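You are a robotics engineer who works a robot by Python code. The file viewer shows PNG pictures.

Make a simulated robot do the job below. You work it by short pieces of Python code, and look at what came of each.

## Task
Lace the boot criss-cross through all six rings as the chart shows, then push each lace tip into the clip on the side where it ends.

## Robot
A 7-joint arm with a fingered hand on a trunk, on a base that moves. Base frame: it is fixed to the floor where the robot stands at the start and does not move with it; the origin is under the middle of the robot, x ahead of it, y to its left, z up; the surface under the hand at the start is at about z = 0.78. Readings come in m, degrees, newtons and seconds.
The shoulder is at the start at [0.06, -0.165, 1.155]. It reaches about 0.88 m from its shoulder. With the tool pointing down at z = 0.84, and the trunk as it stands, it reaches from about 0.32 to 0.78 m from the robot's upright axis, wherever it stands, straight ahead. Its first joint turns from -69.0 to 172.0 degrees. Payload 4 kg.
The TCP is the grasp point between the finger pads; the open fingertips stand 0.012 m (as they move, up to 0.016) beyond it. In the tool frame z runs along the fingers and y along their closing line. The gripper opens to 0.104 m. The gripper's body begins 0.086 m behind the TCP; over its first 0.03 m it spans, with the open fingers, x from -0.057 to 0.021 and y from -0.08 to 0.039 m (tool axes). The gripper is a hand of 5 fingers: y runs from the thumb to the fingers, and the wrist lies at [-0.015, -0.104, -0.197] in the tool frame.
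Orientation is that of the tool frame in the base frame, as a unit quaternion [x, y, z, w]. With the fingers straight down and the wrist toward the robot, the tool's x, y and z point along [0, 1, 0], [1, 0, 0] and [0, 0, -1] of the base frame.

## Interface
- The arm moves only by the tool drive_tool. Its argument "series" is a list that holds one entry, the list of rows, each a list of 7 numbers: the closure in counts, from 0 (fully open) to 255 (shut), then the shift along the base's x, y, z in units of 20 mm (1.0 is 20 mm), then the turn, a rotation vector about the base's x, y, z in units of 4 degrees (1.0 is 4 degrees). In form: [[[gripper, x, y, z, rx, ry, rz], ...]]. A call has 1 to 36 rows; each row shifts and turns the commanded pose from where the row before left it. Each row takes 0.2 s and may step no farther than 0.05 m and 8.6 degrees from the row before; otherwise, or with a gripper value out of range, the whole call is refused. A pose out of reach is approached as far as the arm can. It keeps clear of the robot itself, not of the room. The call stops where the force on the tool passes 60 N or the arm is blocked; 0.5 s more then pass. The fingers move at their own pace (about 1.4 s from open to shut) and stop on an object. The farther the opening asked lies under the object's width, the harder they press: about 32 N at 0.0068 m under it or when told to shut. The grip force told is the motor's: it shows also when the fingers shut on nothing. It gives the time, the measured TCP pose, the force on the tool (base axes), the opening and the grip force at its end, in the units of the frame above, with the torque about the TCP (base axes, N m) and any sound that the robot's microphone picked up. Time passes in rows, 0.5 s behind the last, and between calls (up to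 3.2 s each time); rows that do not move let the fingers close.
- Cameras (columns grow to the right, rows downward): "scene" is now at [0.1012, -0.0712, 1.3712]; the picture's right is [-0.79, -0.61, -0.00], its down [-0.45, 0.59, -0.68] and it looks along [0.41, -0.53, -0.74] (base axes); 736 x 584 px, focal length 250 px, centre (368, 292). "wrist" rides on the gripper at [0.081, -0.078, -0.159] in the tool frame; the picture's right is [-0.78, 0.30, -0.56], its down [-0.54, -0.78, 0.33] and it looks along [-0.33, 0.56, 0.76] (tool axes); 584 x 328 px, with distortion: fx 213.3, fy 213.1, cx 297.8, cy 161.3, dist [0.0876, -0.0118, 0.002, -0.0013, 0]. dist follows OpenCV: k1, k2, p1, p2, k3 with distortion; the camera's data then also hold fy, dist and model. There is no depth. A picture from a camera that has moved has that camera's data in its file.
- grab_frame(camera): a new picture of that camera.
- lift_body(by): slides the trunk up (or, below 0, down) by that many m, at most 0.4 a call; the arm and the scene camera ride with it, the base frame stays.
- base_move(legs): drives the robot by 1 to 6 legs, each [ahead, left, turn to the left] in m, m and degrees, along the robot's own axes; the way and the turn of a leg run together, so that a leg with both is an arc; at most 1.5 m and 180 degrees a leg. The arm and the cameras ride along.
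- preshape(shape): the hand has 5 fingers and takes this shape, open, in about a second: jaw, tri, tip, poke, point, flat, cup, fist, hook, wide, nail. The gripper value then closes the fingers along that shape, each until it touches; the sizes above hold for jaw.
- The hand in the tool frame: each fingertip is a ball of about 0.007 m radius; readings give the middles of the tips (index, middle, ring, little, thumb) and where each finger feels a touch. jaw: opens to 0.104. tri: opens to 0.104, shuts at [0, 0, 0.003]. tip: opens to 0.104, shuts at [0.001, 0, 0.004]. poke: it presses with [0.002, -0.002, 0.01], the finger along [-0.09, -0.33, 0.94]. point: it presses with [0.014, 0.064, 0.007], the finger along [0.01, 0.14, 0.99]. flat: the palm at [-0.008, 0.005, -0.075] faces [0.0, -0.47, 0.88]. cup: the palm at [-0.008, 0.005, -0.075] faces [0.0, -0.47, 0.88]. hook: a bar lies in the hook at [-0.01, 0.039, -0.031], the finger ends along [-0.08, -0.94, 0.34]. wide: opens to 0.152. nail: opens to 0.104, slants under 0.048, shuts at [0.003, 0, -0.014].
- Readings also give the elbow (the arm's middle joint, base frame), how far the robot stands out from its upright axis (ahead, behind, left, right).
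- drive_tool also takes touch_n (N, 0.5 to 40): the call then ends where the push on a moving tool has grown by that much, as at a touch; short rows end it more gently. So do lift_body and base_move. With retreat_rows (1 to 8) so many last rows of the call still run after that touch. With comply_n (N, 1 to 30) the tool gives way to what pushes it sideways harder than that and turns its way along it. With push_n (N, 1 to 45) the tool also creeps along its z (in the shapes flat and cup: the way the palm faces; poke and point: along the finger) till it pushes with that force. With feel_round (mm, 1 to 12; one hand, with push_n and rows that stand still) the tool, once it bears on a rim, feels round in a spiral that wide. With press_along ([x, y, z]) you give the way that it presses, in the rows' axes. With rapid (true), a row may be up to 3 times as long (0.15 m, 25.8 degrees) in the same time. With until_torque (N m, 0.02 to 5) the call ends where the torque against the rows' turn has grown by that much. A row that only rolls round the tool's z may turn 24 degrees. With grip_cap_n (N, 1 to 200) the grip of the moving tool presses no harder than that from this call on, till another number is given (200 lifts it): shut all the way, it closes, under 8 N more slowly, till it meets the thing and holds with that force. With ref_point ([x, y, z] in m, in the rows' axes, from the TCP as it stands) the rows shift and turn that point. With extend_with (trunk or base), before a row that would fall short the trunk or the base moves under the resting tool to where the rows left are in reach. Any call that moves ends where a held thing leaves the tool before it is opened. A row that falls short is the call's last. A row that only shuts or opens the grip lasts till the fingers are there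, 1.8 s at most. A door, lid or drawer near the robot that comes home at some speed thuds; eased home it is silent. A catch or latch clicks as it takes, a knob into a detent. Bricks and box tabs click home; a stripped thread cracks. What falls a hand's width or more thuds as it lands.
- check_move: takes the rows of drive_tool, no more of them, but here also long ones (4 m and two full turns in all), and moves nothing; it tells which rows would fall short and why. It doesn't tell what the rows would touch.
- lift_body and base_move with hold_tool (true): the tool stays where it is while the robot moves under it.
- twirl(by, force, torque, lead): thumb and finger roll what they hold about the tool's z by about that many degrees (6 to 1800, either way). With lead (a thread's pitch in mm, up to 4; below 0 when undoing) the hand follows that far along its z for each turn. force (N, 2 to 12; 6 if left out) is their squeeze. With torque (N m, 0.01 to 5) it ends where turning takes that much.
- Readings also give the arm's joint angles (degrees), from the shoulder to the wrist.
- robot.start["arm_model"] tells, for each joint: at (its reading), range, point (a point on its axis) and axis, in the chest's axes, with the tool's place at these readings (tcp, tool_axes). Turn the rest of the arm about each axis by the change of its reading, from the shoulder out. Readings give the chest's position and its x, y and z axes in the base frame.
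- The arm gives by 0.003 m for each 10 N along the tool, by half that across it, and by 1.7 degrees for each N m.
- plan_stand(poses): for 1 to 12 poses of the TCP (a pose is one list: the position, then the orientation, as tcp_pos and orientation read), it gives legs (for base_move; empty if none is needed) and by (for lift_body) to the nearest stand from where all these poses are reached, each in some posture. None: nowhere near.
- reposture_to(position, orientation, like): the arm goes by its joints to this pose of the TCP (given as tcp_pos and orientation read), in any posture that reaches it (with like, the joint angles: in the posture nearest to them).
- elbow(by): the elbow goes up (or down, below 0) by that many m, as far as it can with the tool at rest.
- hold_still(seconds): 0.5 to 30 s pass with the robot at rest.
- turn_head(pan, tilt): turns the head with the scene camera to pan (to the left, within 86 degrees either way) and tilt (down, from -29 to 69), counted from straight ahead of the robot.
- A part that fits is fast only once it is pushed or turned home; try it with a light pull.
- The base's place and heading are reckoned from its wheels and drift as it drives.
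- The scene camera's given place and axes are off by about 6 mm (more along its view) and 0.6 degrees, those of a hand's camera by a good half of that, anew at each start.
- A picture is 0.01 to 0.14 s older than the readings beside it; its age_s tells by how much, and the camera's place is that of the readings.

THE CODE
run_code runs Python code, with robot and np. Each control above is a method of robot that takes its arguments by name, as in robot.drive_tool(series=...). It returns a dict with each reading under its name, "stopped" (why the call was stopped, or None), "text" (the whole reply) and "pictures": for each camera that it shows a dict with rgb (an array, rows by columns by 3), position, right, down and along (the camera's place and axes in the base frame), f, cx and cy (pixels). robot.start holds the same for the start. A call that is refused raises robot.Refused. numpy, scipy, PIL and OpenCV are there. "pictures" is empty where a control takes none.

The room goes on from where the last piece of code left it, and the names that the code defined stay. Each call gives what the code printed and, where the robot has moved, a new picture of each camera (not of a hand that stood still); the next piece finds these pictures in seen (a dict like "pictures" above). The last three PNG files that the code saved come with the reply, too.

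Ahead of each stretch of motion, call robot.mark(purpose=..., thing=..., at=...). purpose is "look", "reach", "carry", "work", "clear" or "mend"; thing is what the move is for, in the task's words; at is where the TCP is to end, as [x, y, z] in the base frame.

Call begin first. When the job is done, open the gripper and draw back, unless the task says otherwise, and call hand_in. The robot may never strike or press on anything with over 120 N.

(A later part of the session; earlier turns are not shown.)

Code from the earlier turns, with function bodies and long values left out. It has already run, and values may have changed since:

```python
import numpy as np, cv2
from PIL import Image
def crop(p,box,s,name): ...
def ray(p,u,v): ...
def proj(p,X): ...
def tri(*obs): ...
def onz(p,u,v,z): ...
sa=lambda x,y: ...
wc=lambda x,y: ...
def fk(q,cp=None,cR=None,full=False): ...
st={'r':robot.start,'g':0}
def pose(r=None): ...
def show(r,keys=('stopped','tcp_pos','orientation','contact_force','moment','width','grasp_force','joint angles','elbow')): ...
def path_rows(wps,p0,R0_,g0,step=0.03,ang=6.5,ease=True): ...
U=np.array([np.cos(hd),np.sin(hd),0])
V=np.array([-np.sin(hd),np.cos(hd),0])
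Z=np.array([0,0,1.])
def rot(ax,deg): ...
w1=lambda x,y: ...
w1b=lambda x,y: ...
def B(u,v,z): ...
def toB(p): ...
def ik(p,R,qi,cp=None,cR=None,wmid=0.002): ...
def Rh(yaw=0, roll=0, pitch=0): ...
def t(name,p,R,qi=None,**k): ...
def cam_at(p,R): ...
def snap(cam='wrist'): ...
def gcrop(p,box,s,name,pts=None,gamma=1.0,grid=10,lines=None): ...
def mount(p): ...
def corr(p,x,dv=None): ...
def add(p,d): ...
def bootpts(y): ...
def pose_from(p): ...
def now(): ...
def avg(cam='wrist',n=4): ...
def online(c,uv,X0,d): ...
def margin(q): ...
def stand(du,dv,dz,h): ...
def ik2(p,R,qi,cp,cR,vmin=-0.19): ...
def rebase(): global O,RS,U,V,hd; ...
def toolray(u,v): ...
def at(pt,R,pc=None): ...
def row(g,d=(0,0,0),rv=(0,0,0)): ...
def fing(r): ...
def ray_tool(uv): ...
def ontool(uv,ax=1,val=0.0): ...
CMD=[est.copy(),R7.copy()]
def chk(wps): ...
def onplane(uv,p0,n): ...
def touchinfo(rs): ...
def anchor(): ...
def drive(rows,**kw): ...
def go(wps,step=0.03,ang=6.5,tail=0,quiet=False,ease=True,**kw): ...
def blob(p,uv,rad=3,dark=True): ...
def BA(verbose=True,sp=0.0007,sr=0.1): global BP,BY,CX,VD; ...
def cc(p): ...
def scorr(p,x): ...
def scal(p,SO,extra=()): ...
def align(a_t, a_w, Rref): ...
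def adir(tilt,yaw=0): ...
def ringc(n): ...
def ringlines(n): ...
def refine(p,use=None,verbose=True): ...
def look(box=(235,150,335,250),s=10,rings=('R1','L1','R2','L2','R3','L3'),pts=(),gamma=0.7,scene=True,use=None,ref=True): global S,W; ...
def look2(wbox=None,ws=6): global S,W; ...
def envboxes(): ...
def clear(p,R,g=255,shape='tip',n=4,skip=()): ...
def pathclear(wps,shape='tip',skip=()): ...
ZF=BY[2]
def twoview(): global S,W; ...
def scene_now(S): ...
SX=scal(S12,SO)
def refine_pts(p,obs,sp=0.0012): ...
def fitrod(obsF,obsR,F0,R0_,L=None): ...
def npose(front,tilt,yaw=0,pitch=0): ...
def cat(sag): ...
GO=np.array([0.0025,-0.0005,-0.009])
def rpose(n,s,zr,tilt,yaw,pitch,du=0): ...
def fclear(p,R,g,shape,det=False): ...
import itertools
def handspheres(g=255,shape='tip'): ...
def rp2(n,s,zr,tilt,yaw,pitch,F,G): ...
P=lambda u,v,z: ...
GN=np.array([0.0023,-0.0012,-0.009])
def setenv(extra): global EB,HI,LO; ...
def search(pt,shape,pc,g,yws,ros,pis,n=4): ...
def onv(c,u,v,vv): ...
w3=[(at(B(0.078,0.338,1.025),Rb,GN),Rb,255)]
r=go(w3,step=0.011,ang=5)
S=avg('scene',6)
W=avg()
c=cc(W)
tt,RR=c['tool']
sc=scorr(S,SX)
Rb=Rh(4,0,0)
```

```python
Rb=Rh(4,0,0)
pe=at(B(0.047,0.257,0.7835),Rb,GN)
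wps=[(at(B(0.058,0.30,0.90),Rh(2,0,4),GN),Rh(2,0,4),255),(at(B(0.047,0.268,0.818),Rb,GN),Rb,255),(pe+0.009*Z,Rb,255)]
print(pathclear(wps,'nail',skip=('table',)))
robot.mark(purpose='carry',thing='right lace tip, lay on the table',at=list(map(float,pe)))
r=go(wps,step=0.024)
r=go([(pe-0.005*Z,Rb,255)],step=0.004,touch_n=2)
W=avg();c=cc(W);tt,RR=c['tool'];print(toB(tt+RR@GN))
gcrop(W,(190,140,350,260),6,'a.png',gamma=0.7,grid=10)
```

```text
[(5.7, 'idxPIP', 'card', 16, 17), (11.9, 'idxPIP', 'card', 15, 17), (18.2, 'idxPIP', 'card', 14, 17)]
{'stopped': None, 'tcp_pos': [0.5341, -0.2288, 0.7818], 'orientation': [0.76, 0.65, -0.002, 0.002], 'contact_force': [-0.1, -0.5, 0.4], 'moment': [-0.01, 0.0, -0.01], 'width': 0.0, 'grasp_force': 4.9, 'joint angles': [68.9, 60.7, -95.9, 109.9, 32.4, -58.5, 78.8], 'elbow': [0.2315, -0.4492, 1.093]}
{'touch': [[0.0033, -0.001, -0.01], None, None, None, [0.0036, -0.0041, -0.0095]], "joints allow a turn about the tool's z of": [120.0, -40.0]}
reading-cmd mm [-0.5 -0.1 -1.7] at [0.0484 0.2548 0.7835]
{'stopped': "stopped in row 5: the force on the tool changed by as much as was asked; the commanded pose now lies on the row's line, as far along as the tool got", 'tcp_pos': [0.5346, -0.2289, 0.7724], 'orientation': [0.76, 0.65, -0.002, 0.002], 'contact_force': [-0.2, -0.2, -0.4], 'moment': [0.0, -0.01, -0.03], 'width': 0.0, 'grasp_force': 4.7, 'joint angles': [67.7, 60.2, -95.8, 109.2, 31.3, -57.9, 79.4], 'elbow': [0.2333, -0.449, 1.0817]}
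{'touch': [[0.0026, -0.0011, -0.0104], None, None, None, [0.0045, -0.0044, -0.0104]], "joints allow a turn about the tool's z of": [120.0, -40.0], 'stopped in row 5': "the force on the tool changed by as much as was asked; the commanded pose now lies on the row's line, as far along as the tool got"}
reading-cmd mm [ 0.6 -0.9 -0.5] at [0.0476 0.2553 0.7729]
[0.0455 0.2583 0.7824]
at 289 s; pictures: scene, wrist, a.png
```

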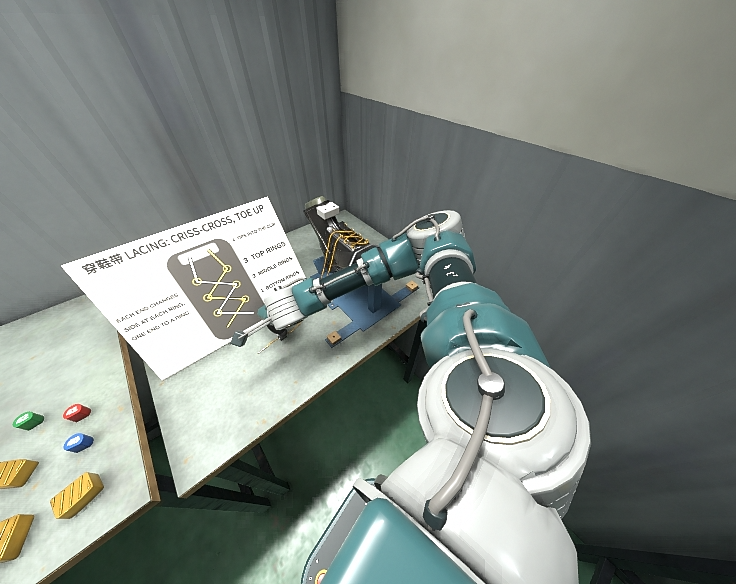

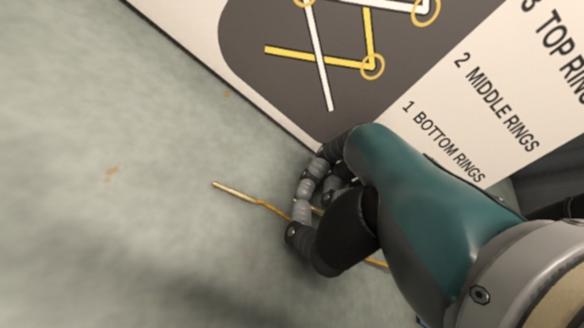

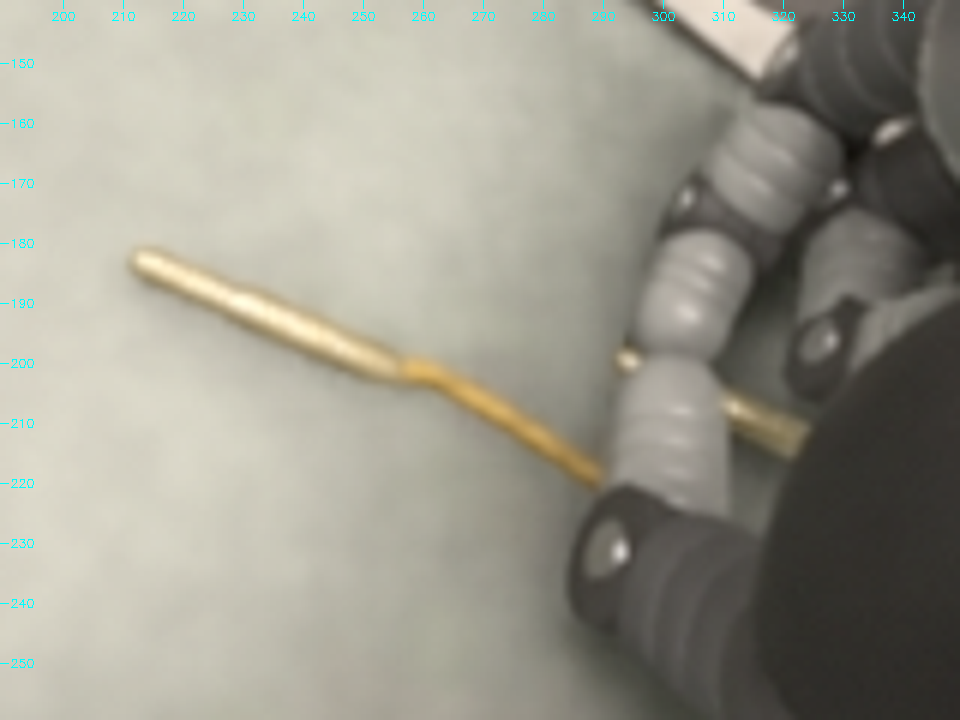

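```python
zt=toB(tt+RR@GN)[2]-0.0002
front=onz(c,211.0,182.0,zt);rear=onz(c,256,201.3,zt);L=np.linalg.norm(front-rear);ax=(front-rear)/L
yw=np.degrees(np.arctan2(-ax@U,ax@V));print(toB(front),toB(rear),L,yw)
gp=front-0.0315*ax;off=tt-CMD[0]
Rn=Rh(yw,0,0)
robot.mark(purpose='reach',thing='left lace tip on the table',at=list(map(float,at(gp,Rn,GO))))
drive([[235,0,0,0,0,0,0]])
wps=[(CMD[0]+0.012*Z,CMD[1],233),(at(gp+0.014*Z+0.006*U-0.008*V,Rn,GO)-off,Rn,228),(at(gp+0.008*Z,Rn,GO)-off,Rn,227)]
r=go(wps,step=0.012)
W=avg();c=cc(W);tt,RR=c['tool'];ft=np.array(r['fingertips'])
gcrop(W,(245,160,335,250),11,'a.png',gamma=0.8,grid=5,pts=proj(c,np.array([rear,front,gp])))
print('GO',toB(tt+RR@GO),'gp',toB(gp),r['width'])
```

```text
[0.019  0.3256 0.7822] [0.0246 0.2916 0.7822] 0.03447977733622836 9.347608050714163
{'stopped': None, 'tcp_pos': [0.5203, -0.1905, 0.7809], 'orientation': [0.729, 0.685, 0.002, -0.002], 'contact_force': [0.3, 0.0, 1.1], 'moment': [-0.04, -0.06, 0.04], 'width': 0.0108, 'grasp_force': 0.0, 'joint angles': [67.3, 58.6, -95.1, 113.2, 30.5, -59.3, 78.2], 'elbow': [0.2363, -0.4448, 1.0796]}
{"joints allow a turn about the tool's z of": [120.0, -40.0]}
reading-cmd mm [-0.3 -2.5  0.2] at [0.0258 0.2914 0.7807]
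GO [0.0244 0.2938 0.7904] gp [0.0241 0.2945 0.7822] 0.0108
at 292 s; pictures: scene, wrist, a.png
```

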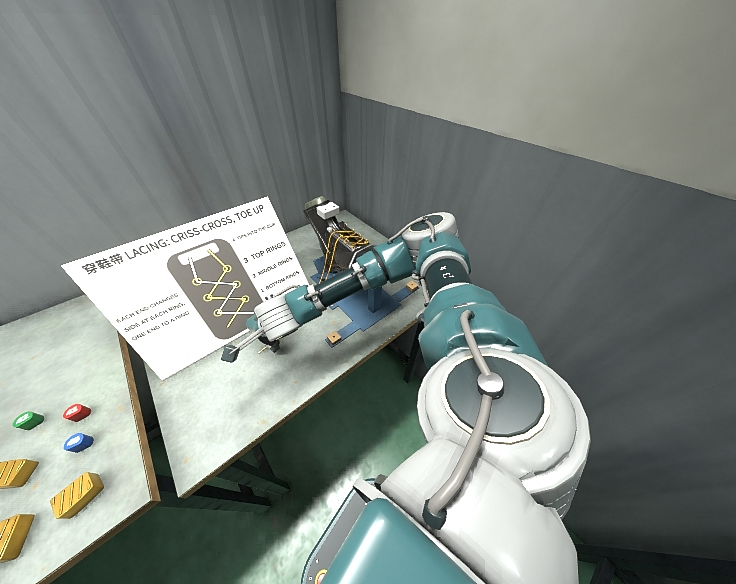

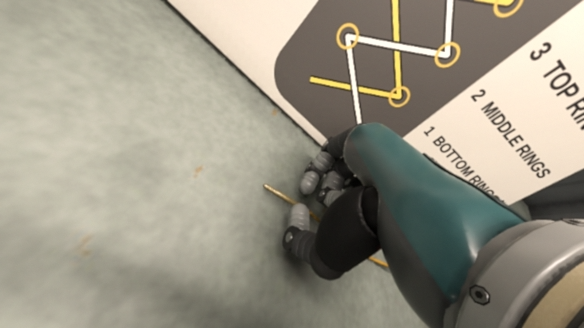

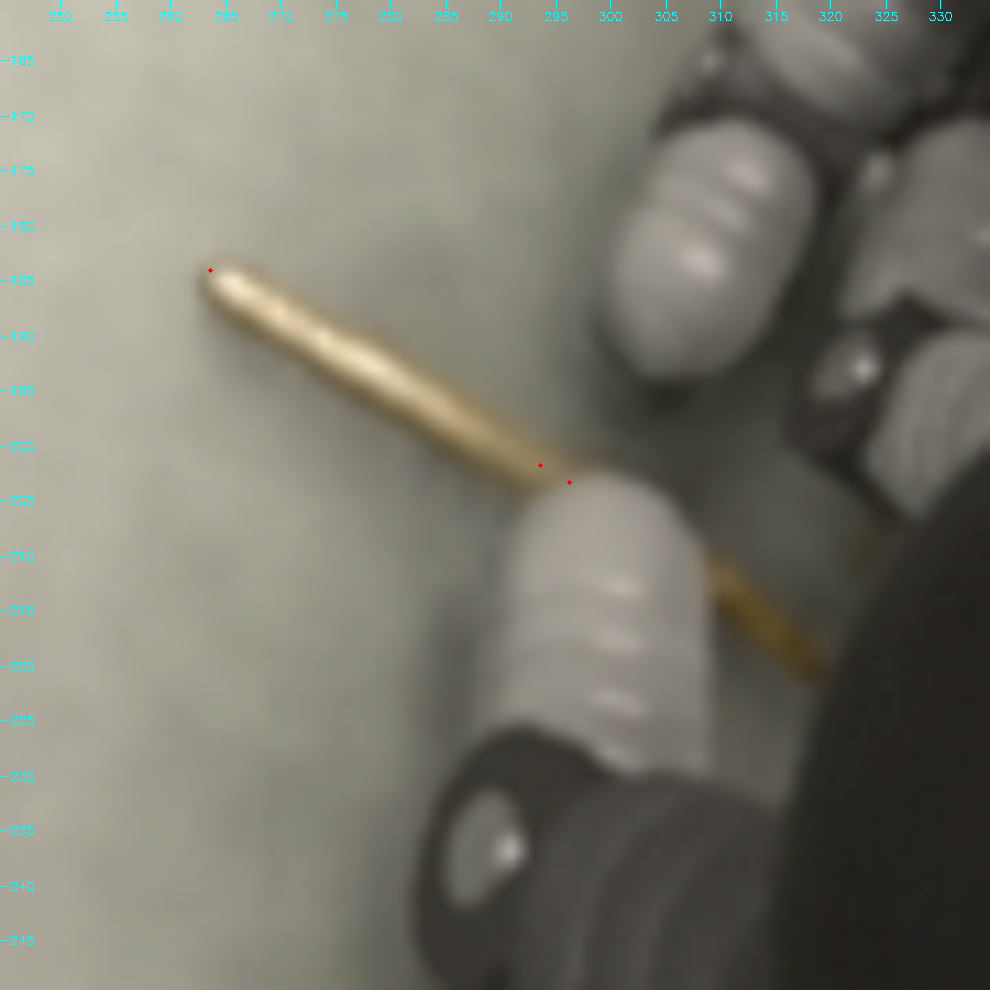

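```python
d=gp-(tt+RR@GO)
r=go([(CMD[0]+d*np.array([1,1,0.5]),CMD[1],227),(CMD[0]+d-0.003*Z,CMD[1],227)],step=0.004,touch_n=2.5)
r=drive([[255,0,0,0,0,0,0]]*3,push_n=3,grip_cap_n=5)
print(r['tcp_pos'],r['contact_force'],r.get('touch'),r['fingertips'][0],r['fingertips'][4],r['width'],r['grasp_force'])
robot.mark(purpose='carry',thing='left lace tip, to top right ring',at=list(map(float,B(0.085,-0.06,0.985))))
p0=CMD[0].copy();R0n=CMD[1].copy()
r=go([(p0+0.015*Z,R0n,255),(p0+0.045*Z+0.012*V-0.004*U,Rh(8,0,2),255)],step=0.008)
print(r.get('touch'),r['fingertips'][0],r['fingertips'][4])
W=avg();c=cc(W);tt,RR=c['tool']
gcrop(W,(255,165,335,235),12,'a.png',gamma=0.8,grid=5)
```

```text
{'stopped': "stopped in row 4: the force on the tool changed by as much as was asked; the commanded pose now lies on the row's line, as far along as the tool got", 'tcp_pos': [0.5209, -0.1899, 0.7739], 'orientation': [0.73, 0.684, 0.003, -0.002], 'contact_force': [-0.6, -0.3, -0.6], 'moment': [0.01, -0.02, -0.05], 'width': 0.0117, 'grasp_force': 0.0, 'joint angles': [66.3, 58.2, -95.2, 112.4, 29.5, -58.6, 78.6], 'elbow': [0.2407, -0.4445, 1.0798]}
{"joints allow a turn about the tool's z of": [120.0, -40.0], 'stopped in row 4': "the force on the tool changed by as much as was asked; the commanded pose now lies on the row's line, as far along as the tool got"}
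reading-cmd mm [ 0.3 -1.  -0. ] at [0.026  0.2906 0.7739]
[0.5212, -0.1894, 0.7737] [-0.2, -0.2, 2.0] [[0.0034, 0.0035, -0.0078], None, None, None, [0.0022, -0.0043, -0.0098]] [0.0038, 0.0039, -0.0141] [0.0024, -0.0098, -0.016] 0.0008 4.9
{'stopped': None, 'tcp_pos': [0.5195, -0.176, 0.8162], 'orientation': [0.732, 0.681, 0.01, 0.012], 'contact_force': [-0.5, 0.2, -1.5], 'moment': [0.01, 0.0, 0.01], 'width': 0.0003, 'grasp_force': 4.7, 'joint angles': [69.1, 58.4, -92.6, 117.6, 31.3, -65.2, 78.7], 'elbow': [0.2415, -0.4448, 1.0886]}
{'touch': [[0.0013, -0.0007, -0.0087], None, None, None, [0.0026, -0.0036, -0.0098]], "joints allow a turn about the tool's z of": [110.0, -50.0]}
reading-cmd mm [-0.1 -0.1 -2.5] at [0.0222 0.3031 0.8187]
[[0.0013, -0.0007, -0.0087], None, None, None, [0.0026, -0.0036, -0.0098]] [0.0038, 0.0039, -0.0141] [0.0024, -0.0098, -0.016]
at 297 s; pictures: scene, wrist, a.png
```

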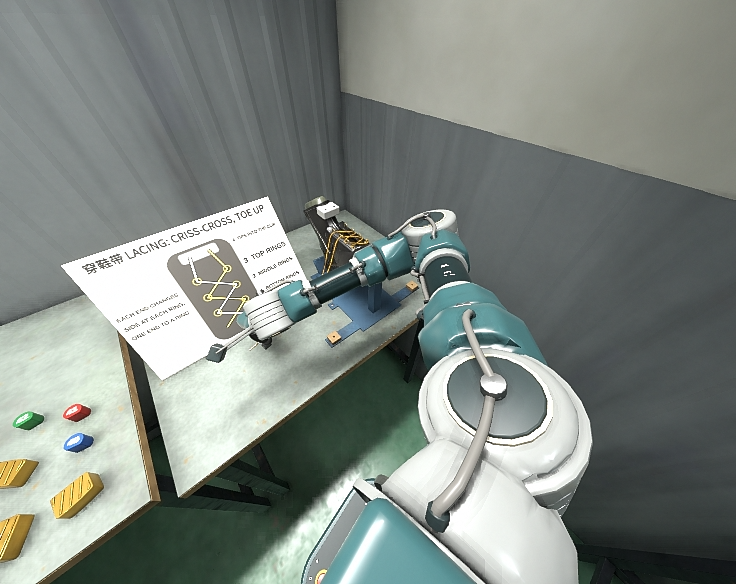

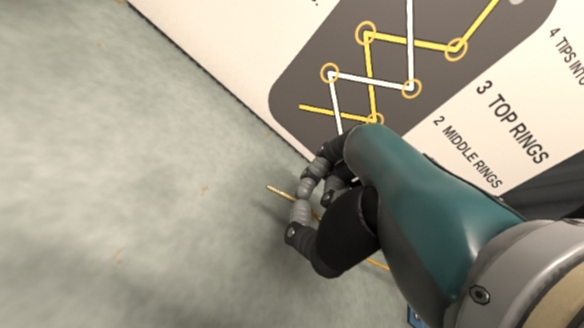

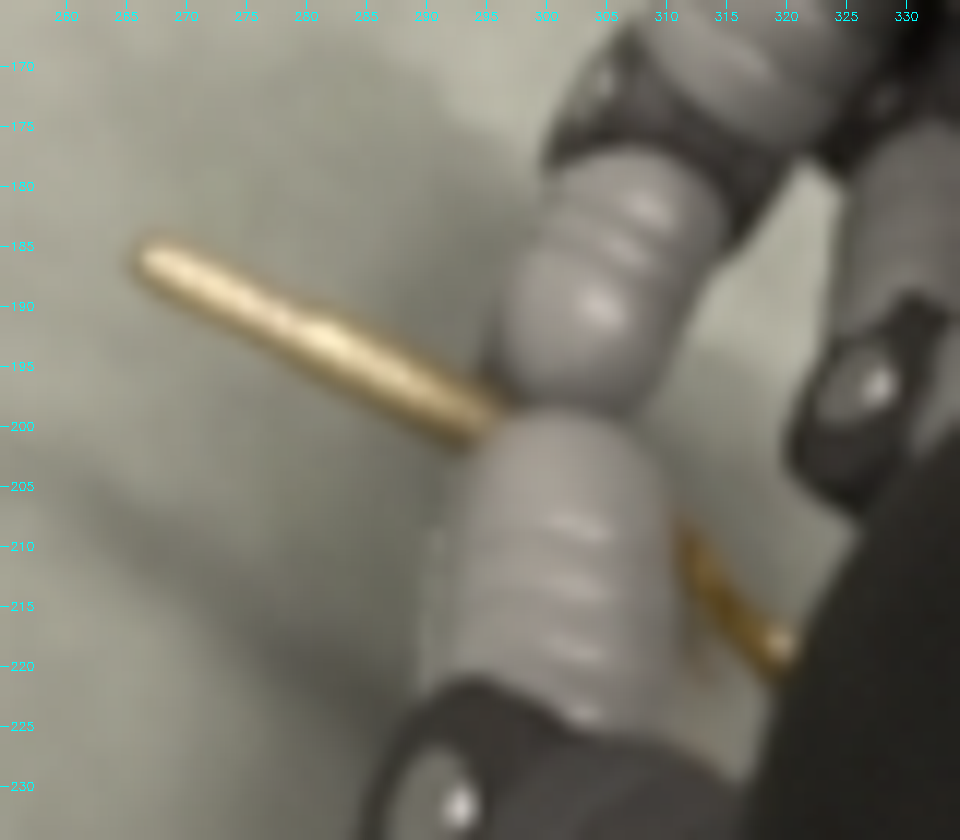

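```python
GN=np.array([0.0023,-0.0022,-0.009]);FN=ontool((265.7,185.7),2,-0.0085);print(FN)
L2o=B(0.0555,0.024,0.985)
Rb=Rh(0,7,5)
dirp=B(0.052,0.372,1.035)-L2o;dirp/=np.linalg.norm(dirp)
wps=[(at(B(0.04,0.345,0.93),Rh(4,0,4),GN),Rh(4,0,4),255),(at(L2o+0.352*dirp,Rb,GN),Rb,255)]
print(pathclear(wps,'nail'))
robot.mark(purpose='work',thing='left lace end, snug it at middle left ring',at=list(map(float,at(L2o+0.38*dirp,Rb,GN))))
r=go(wps,step=0.024)
S=avg('scene',6);W=avg()
gcrop(S,(325,215,375,255),20,'c.png',gamma=0.8)
c=cc(W);tt,RR=c['tool'];sc=scorr(S,SX)
a=B(0.055,0.028,ZF+0.003);b=tt+RR@(GN-np.array([0.003,0,0]))
gcrop(S,(170,200,360,360),5,'a.png',gamma=0.9,lines=[proj(sc,cat(s_)) for s_ in (0,0.02,0.04,0.06)])
```

```text
[ 0.0349 -0.0048 -0.0085]
[(50.6, 'idxPIP', 'card', 0, 15), (55.7, 'idxPIP', 'card', 1, 15), (58.9, 'idxPIP', 'card', 2, 15)]
{'stopped': None, 'tcp_pos': [0.5661, -0.1166, 1.0237], 'orientation': [0.778, 0.624, 0.072, -0.006], 'contact_force': [0.0, -0.2, 0.1], 'moment': [-0.02, 0.03, -0.02], 'width': 0.0002, 'grasp_force': 4.9, 'joint angles': [89.6, 48.9, -79.7, 115.9, 54.3, -85.1, 80.6], 'elbow': [0.298, -0.4059, 1.1598]}
{'touch': [[0.0019, -0.0001, -0.0083], None, None, None, [0.003, -0.0039, -0.0093]], "joints allow a turn about the tool's z of": [110.0, -230.0]}
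reading-cmd mm [-0.4 -0.  -2.4] at [0.055  0.3712 1.0261]
at 300 s; pictures: scene, wrist, c.png, a.png
```

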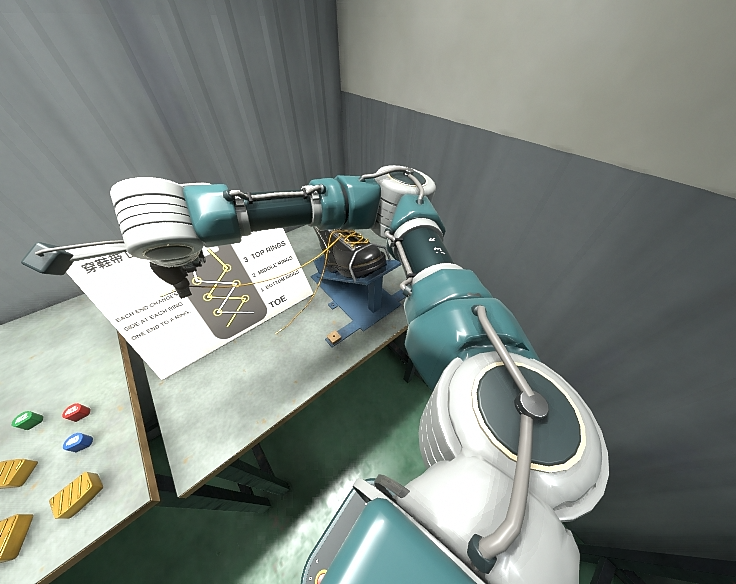

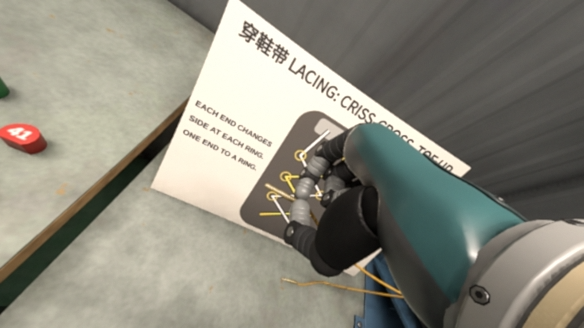

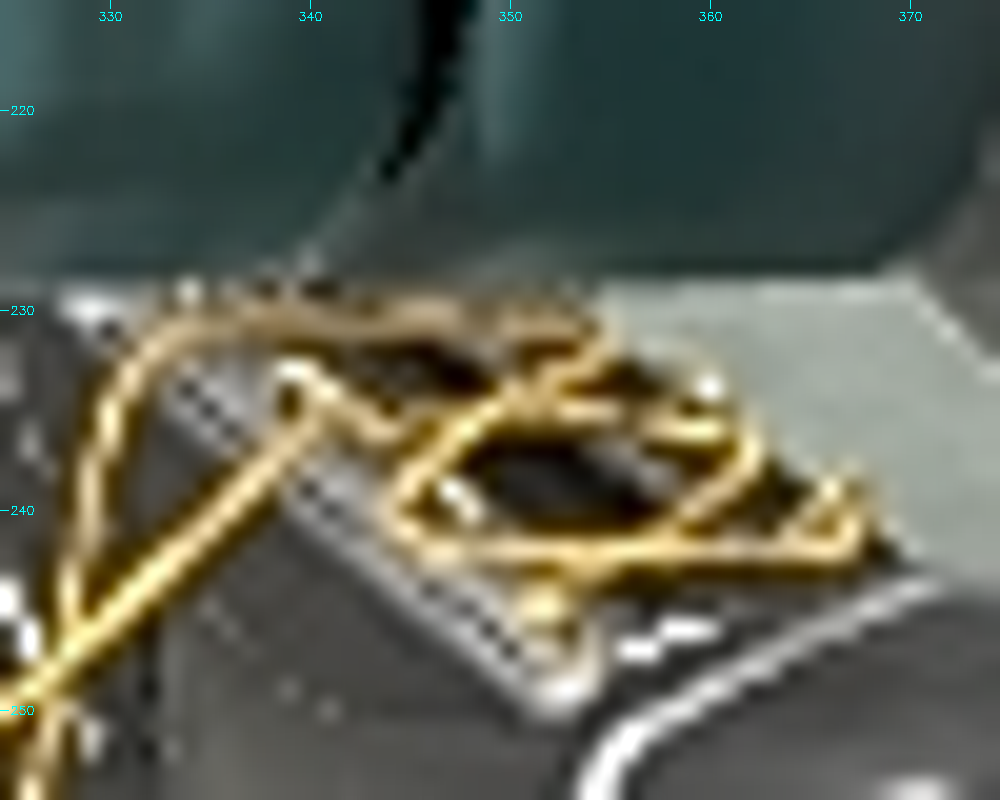

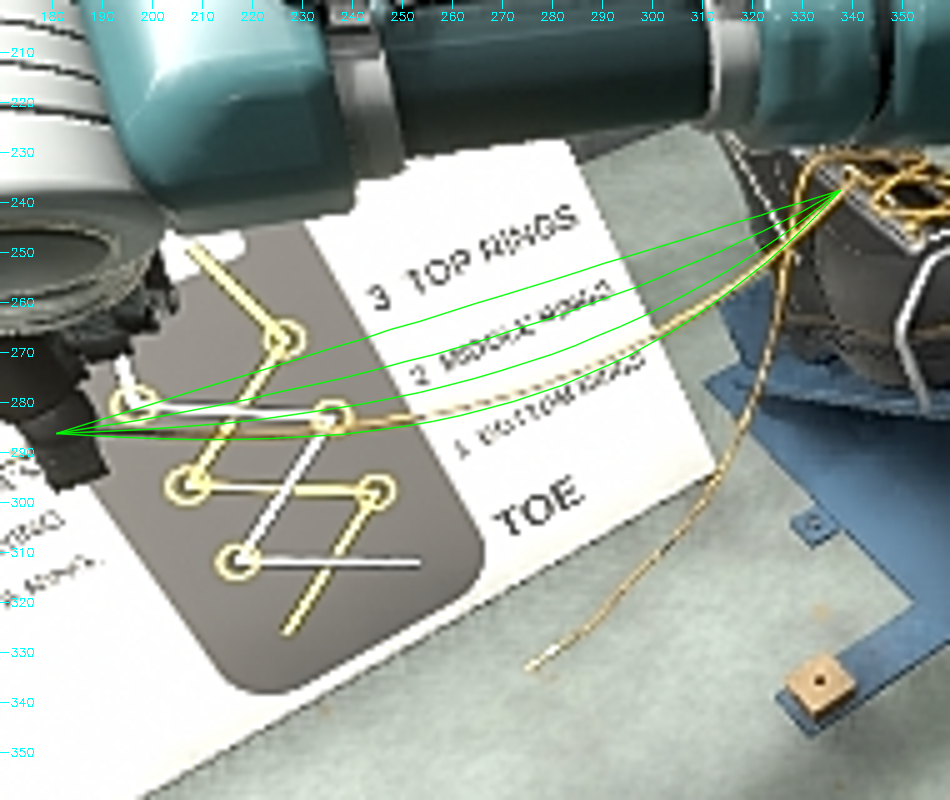

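```python
r=go([(at(L2o+0.371*dirp,Rb,GN),Rb,255)],step=0.008)
r=go([(at(L2o+0.385*dirp,Rb,GN),Rb,255)],step=0.002,touch_n=1.5)
print(r.get('touch'))
S=avg('scene',6);W=avg()
gcrop(S,(325,215,375,255),20,'c.png',gamma=0.8)
c=cc(W);tt,RR=c['tool'];sc=scorr(S,SX);print(np.linalg.norm(tt+RR@GN-L2o))
a=B(0.055,0.028,ZF+0.003);b=tt+RR@(GN-np.array([0.003,0,0]))
gcrop(S,(160,200,360,360),5,'a.png',gamma=0.9,lines=[proj(sc,cat(s_)) for s_ in (0,0.02,0.04,0.06)])
gcrop(W,(255,165,335,235),12,'b.png',gamma=0.8,grid=5)
```

```text
{'stopped': None, 'tcp_pos': [0.5693, -0.0978, 1.0265], 'orientation': [0.778, 0.624, 0.07, -0.007], 'contact_force': [0.4, 0.4, -0.6], 'moment': [0.01, 0.02, -0.03], 'width': 0.0002, 'grasp_force': 5.0, 'joint angles': [89.8, 45.7, -79.6, 114.7, 53.9, -86.5, 81.9], 'elbow': [0.3152, -0.3936, 1.1568]}
{'touch': [[0.0018, -0.0011, -0.0079], None, None, None, [0.0017, -0.0047, -0.0087]], "joints allow a turn about the tool's z of": [110.0, -230.0]}
reading-cmd mm [-1.2  0.4 -2.3] at [0.0548 0.39   1.0288]
{'stopped': None, 'tcp_pos': [0.5743, -0.0865, 1.0287], 'orientation': [0.778, 0.624, 0.072, -0.007], 'contact_force': [0.0, 0.2, -0.5], 'moment': [0.02, 0.05, 0.02], 'width': 0.0002, 'grasp_force': 4.7, 'joint angles': [90.0, 43.4, -79.5, 113.5, 53.7, -87.4, 82.6], 'elbow': [0.3213, -0.3838, 1.1638]}
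{'touch': [[0.0023, -0.0013, -0.0086], None, None, None, [0.0024, -0.0045, -0.0092]], "joints allow a turn about the tool's z of": [110.0, -230.0]}
reading-cmd mm [ 1.  -1.8 -2.1] at [0.0546 0.4039 1.0308]
[[0.0023, -0.0013, -0.0086], None, None, None, [0.0024, -0.0045, -0.0092]]
0.38427950259200894
at 304 s; pictures: scene, wrist, c.png, a.png, b.png
```

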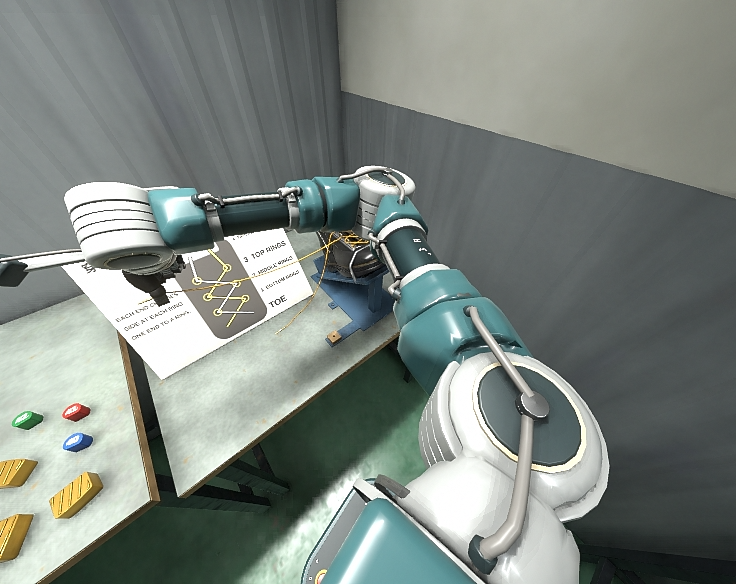

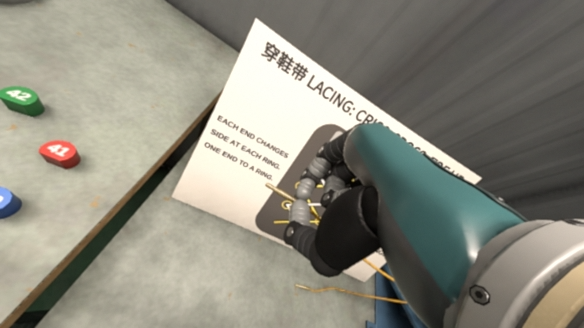

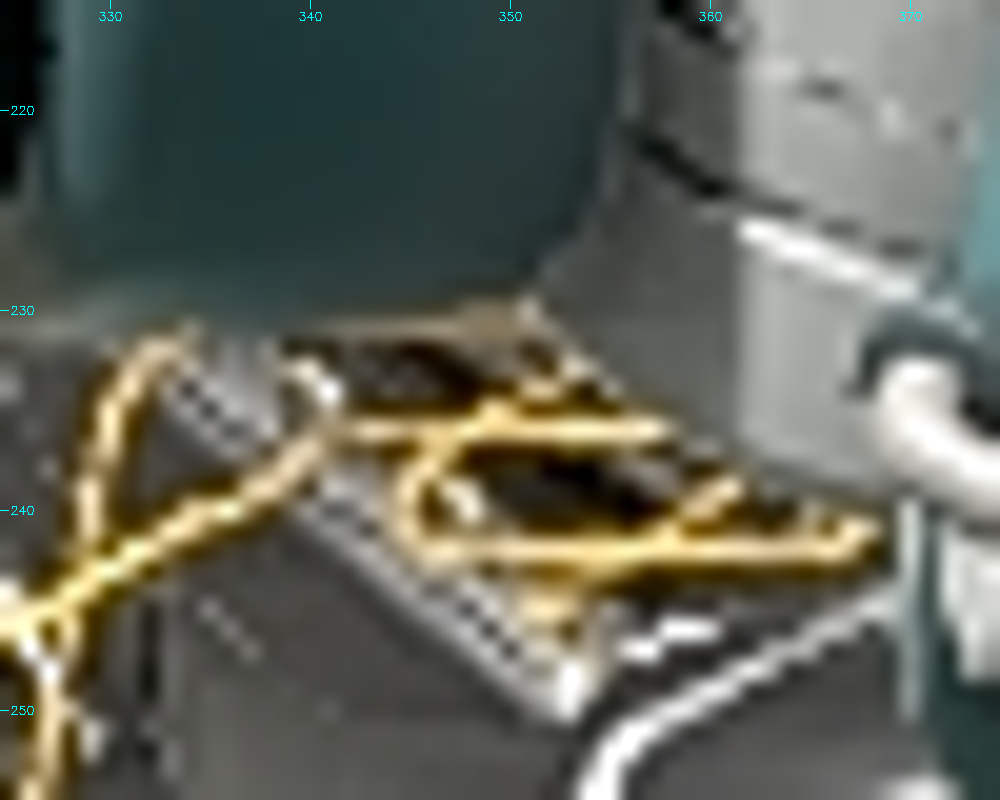

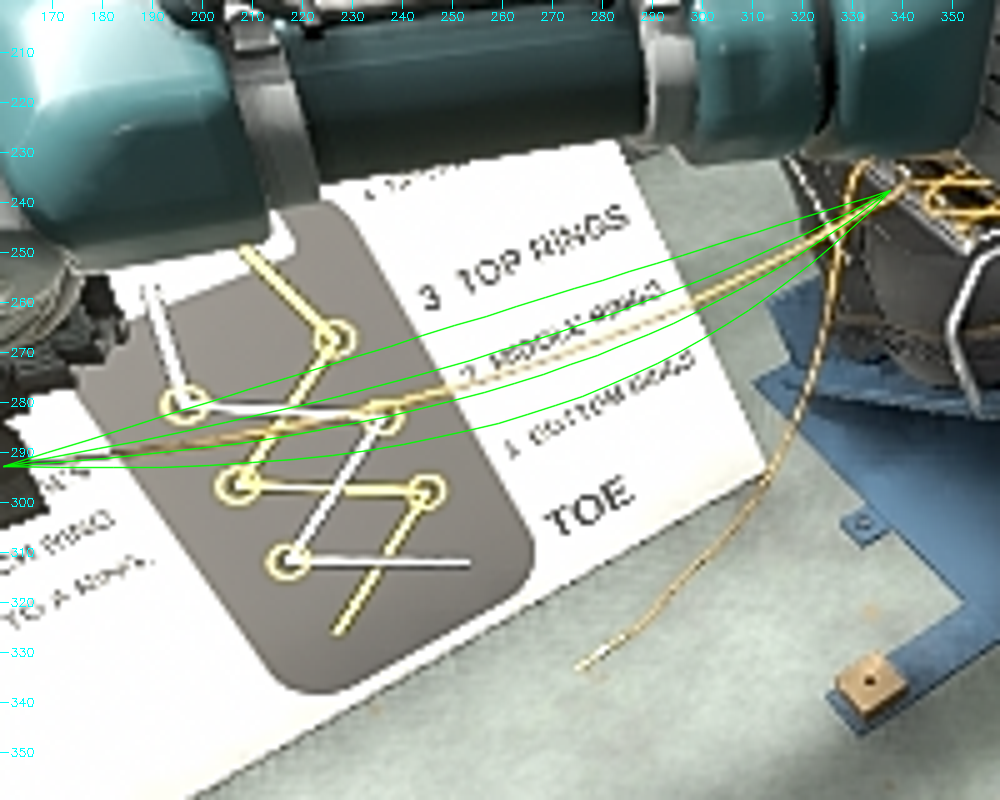

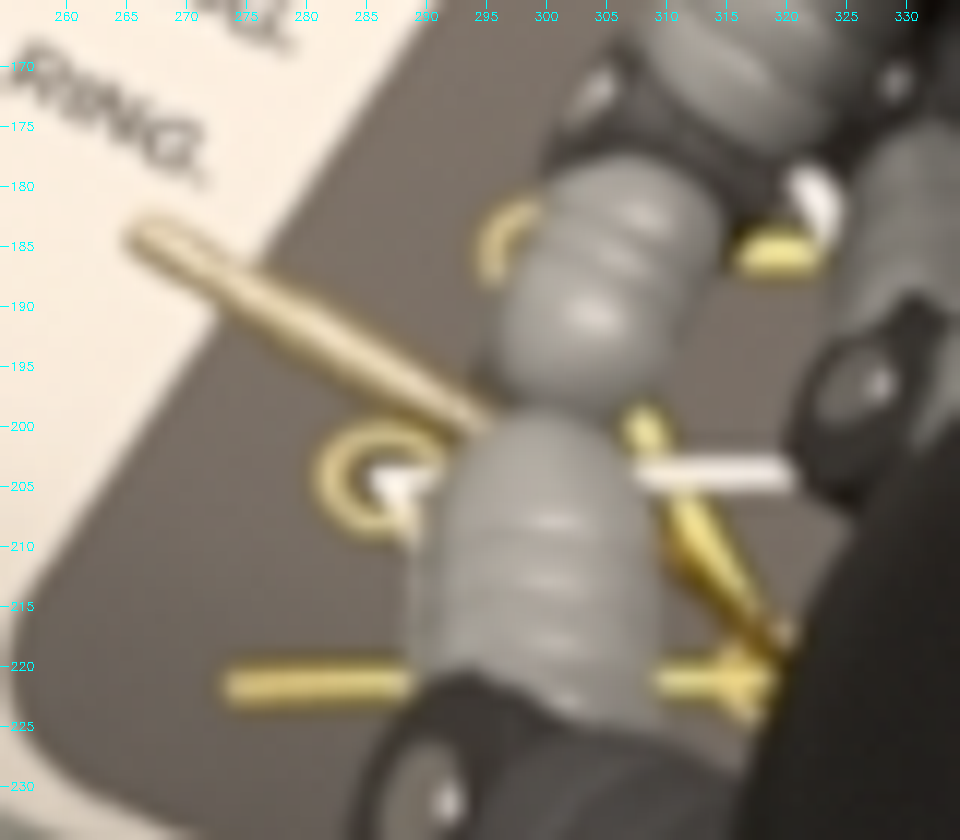

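```python
FN=ontool((265.0,183.5),2,-0.0085);print(FN)
for x in (0.007,0.009,0.011): print(x,'thumb cap',ontool((291.5,213.5),0,x).round(4),'idx dip',ontool((298.5,183),0,x).round(4),'idx pip',ontool((314,165),0,x).round(4))
setenv([('loopR2',(0.044,0.058),(-0.028,-0.012),(ZF,ZF+0.004))])
for s in (-0.005,0.012,0.018,0.021):
  for yw in (-10,0,10):
    best=[]
    for pi,ti,zr in itertools.product(range(0,36,3),(-6,-3,0,4,8,12),(0.0045,0.006,0.0072)):
        if zr-np.sin(np.radians(ti))*min(s,0.012)<0.0025 or zr+np.sin(np.radians(ti))*0.0102<0.0027: continue
        p,R=rp2('R3',s,zr,ti,yw,pi,FN,GN);best.append((fclear(p,R,255,'nail'),yw,pi,ti,zr))
    best.sort(reverse=True)
    b=best[0];p,R=rp2('R3',s,b[4],b[3],b[1],b[2],FN,GN);print(s,b[1:],toB(p+R@FN)-[0,0,ZF],fclear(p,R,255,'nail',True)[:3])
```

```text
[ 0.0362 -0.0034 -0.0085]
0.007 thumb cap [ 0.007  -0.0155 -0.0118] idx dip [ 0.007   0.0154 -0.0055] idx pip [ 0.007   0.0289 -0.0227]
0.009 thumb cap [ 0.009  -0.0171 -0.0158] idx dip [ 0.009   0.0129 -0.0096] idx pip [ 0.009   0.0261 -0.0263]
0.011 thumb cap [ 0.011  -0.0188 -0.0197] idx dip [ 0.011   0.0104 -0.0137] idx pip [ 0.011   0.0233 -0.03  ]
-0.005 (-10, 0, 8, 0.0072) [ 0.0846 -0.0247  0.0079] [(22.5, 'thIP', 'R2'), (22.6, 'nail', 'flapR'), (23.0, 'idxPIP', 'shaft')]
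-0.005 (0, 12, -3, 0.0072) [ 0.0855 -0.0248  0.0069] [(22.1, 'thIP', 'flapR'), (22.1, 'thIP', 'loopR2'), (22.2, 'thumb', 'flapR')]
-0.005 (10, 30, -3, 0.0072) [ 0.0863 -0.0247  0.0069] [(22.3, 'thumb', 'flapR'), (22.7, 'nail', 'flapR'), (22.7, 'nail', 'flapR')]
0.012 (-10, 0, 8, 0.0072) [ 0.0875 -0.0081  0.0055] [(8.4, 'thIP', 'R2'), (8.5, 'nail', 'flapR'), (8.6, 'idxP', 'clip')]
0.012 (0, 3, 0, 0.0072) [ 0.0855 -0.0078  0.0072] [(7.6, 'nail', 'flapR'), (7.9, 'idxPIP', 'shaft'), (8.1, 'nail', 'flapR')]
0.012 (10, 33, 0, 0.0072) [ 0.0834 -0.008   0.0072] [(6.8, 'nail', 'flapR'), (6.9, 'thIP', 'flapR'), (7.2, 'thumb', 'flapR')]
0.018 (-10, 0, 4, 0.0072) [ 0.0886 -0.0021  0.0059] [(4.2, 'th3', 'R2'), (4.5, 'thIP', 'R2'), (5.0, 'thumb', 'R3')]
0.018 (0, 0, -6, 0.0072) [ 0.0855 -0.0019  0.0091] [(4.0, 'nail', 'flapR'), (4.0, 'nail', 'flapR'), (4.0, 'nail', 'flapR')]
0.018 (10, 33, 12, 0.0072) [ 0.0824 -0.0025  0.0035] [(2.9, 'thIP', 'loopR2'), (3.0, 'nail', 'flapR'), (3.2, 'idxPIP', 'clip')]
0.021 (-10, 0, 0, 0.0072) [0.0891 0.0009 0.0072] [(2.2, 'th3', 'R2'), (2.4, 'thumb', 'R3'), (2.8, 'thIP', 'R2')]
0.021 (0, 9, -6, 0.0072) [0.0855 0.0011 0.0094] [(2.5, 'idxPIP', 'clip'), (2.6, 'nail', 'flapR'), (2.9, 'thIP', 'R2')]
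0.021 (10, 30, 12, 0.0072) [0.0819 0.0004 0.0028] [(0.5, 'thIP', 'loopR2'), (1.0, 'idxPIP', 'clip'), (1.4, 'nail', 'flapR')]
at 304 s; pictures: none, as the robot has not moved
```

```python
Ra=Rh(0,3,6);Rb=Rh(0,0,8);Rc=Rh(-2,0,8)
wps=[(at(B(0.058,0.20,1.025),Ra,GN),Ra,255),(at(B(0.066,0.10,1.035),Rb,GN),Rb,255),(at(B(0.068,0.03,1.04),Rb,GN),Rb,255),(at(B(0.069,-0.038,1.025),Rc,GN),Rc,255)]
print(pathclear(wps,'nail'))
robot.mark(purpose='carry',thing='left lace tip, to top right ring',at=list(map(float,B(0.085,-0.062,0.978))))
r=go(wps,step=0.026)
print(r.get('touch'))
c=look(box=(195,140,335,280),s=7)
```

```text
[(23.0, 'idx3', 'clip', 28, 30), (23.6, 'idx3', 'clip', 29, 30), (25.5, 'idxDIP', 'clip', 27, 30)]
{'stopped': None, 'tcp_pos': [0.4918, -0.5242, 1.0151], 'orientation': [0.787, 0.612, 0.043, 0.056], 'contact_force': [-0.2, 0.8, 0.0], 'moment': [0.01, 0.01, -0.04], 'width': 0.0002, 'grasp_force': 4.5, 'joint angles': [81.9, 96.6, -75.7, 100.9, 75.2, -53.5, 23.5], 'elbow': [0.0426, -0.5032, 1.1658]}
{'touch': [[0.0008, -0.0011, -0.0079], None, None, None, [0.0021, -0.0048, -0.0082]], "joints allow a turn about the tool's z of": [170.0, -160.0]}
reading-cmd mm [-1.6 -2.2 -1.3] at [ 0.0723 -0.0404  1.0164]
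[[0.0008, -0.0011, -0.0079], None, None, None, [0.0021, -0.0048, -0.0082]]
view shift uvz mm [-0.   0.3 -1.1] holes 2
cam-cmd (u,v,z) mm [-1.3 -0.6 -3.5] pinch [ 0.0717 -0.0406  1.0098]
at 308 s; pictures: scene, wrist, a.png, c.png
```

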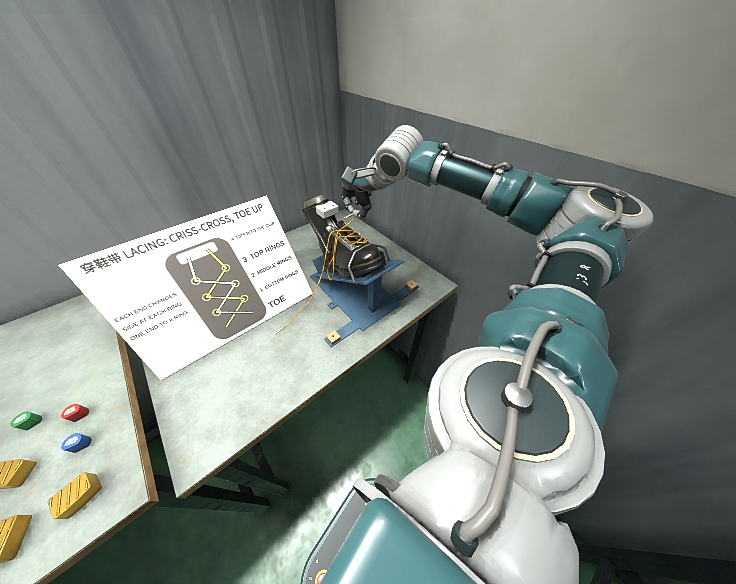

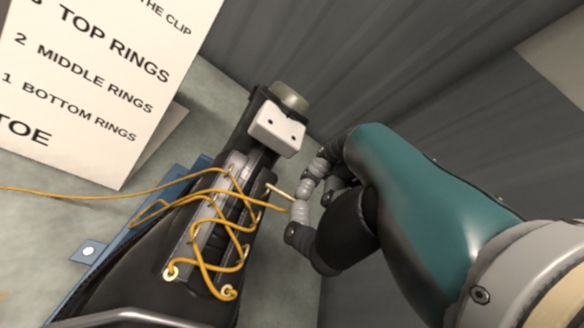

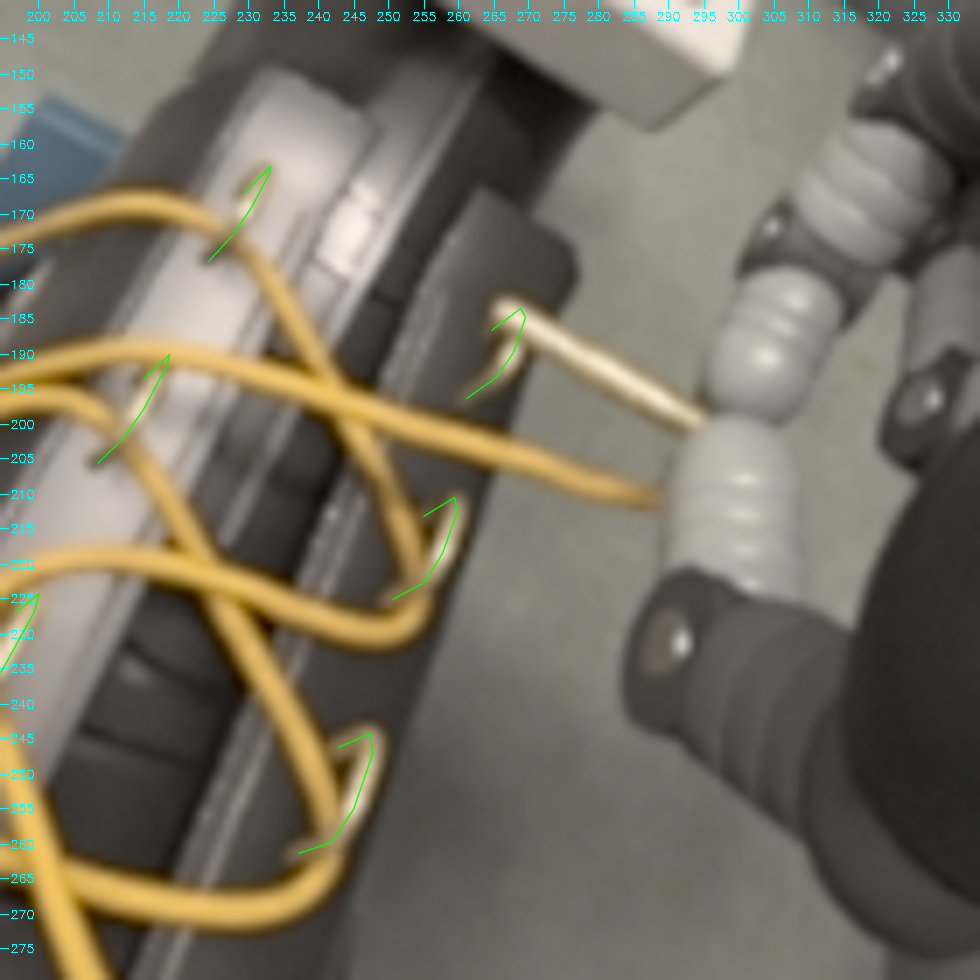

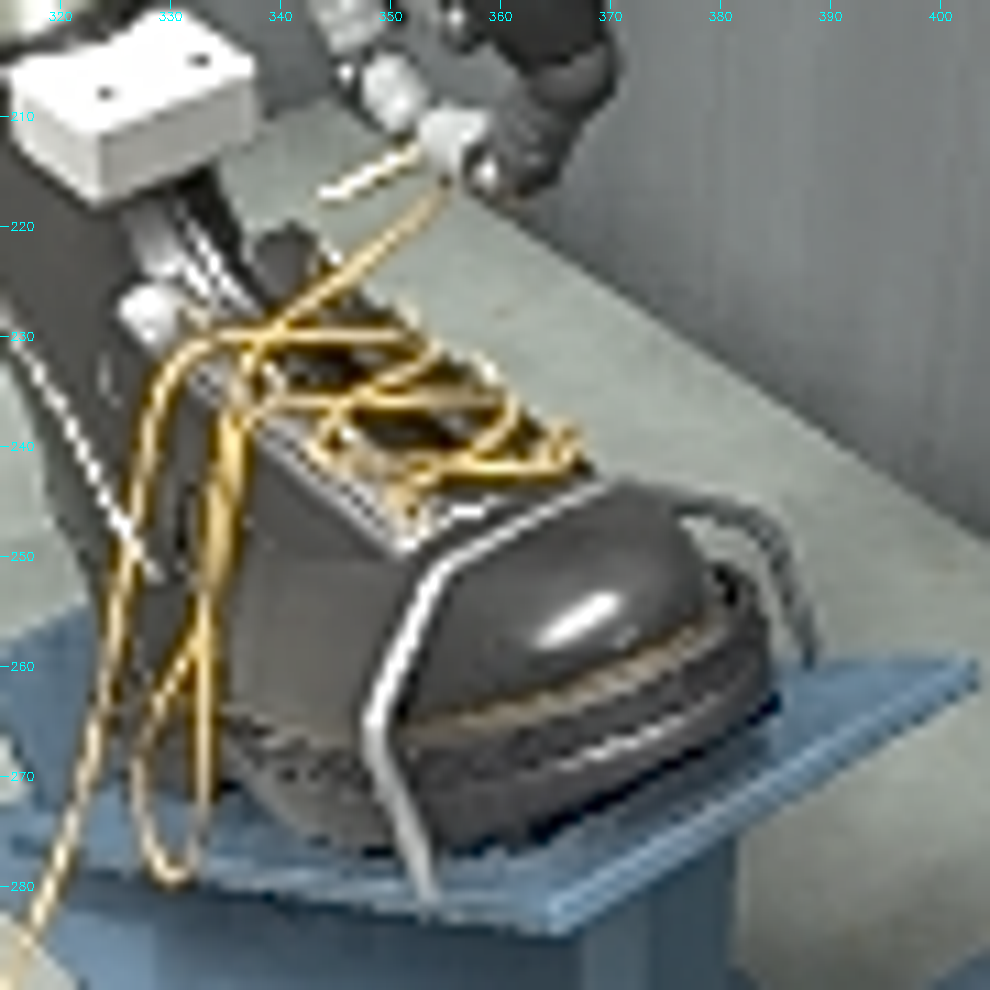

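```python
c=look(box=(200,100,400,280),s=5)
Image.fromarray(W['rgb']).resize((1168,656)).save('b.png')
print(toB(CMD[0]+CMD[1]@GN),toB(CMD[0]+CMD[1]@FN))
print(st['r']['text'])
```

```text
view shift uvz mm [ 0.1  0.3 -1.2] holes 2
cam-cmd (u,v,z) mm [-1.2 -0.6 -3.6] pinch [ 0.0718 -0.0406  1.0097]
[ 0.069 -0.038  1.025] [ 0.069  -0.0041  1.0243]
time_s: 307.9
tcp_pos: [0.4918, -0.5242, 1.0151]
orientation: [0.787, 0.612, 0.043, 0.056]
contact_force: [-0.2, 0.8, 0.0]
moment: [0.01, 0.01, -0.04]
width: 0.0002
grasp_force: 4.5
shape: nail
fingertips: [[0.0036, 0.004, -0.0136], [-0.0077, -0.0023, -0.057], [-0.0251, -0.0046, -0.0643], [-0.0365, -0.0064, -0.0691], [0.0026, -0.0107, -0.0151]]
touch: [[0.0008, -0.0011, -0.0079], -, -, -, [0.0021, -0.0048, -0.0082]]
joint angles: [81.9, 96.6, -75.7, 100.9, 75.2, -53.5, 23.5]
elbow: [0.0426, -0.5032, 1.1658]
joints allow a turn about the tool's z of: [170.0, -160.0]
trunk travel left (down, up): [-0.654, 0.256]
robot x, y, heading: [0.0019, -0.0003, 0.1]
stands out: [0.538, 0.24, 0.24, 0.587]
chest position: [0.0008, -0.0062, 1.1557]
chest axes: [[1.0, 0.0, -0.0011], [0.0, 1.0, 0.0044], [0.0011, -0.0044, 1.0]]
head pan, tilt: [-52.4, 47.3]
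at 308 s; pictures: a.png, c.png, b.png
```

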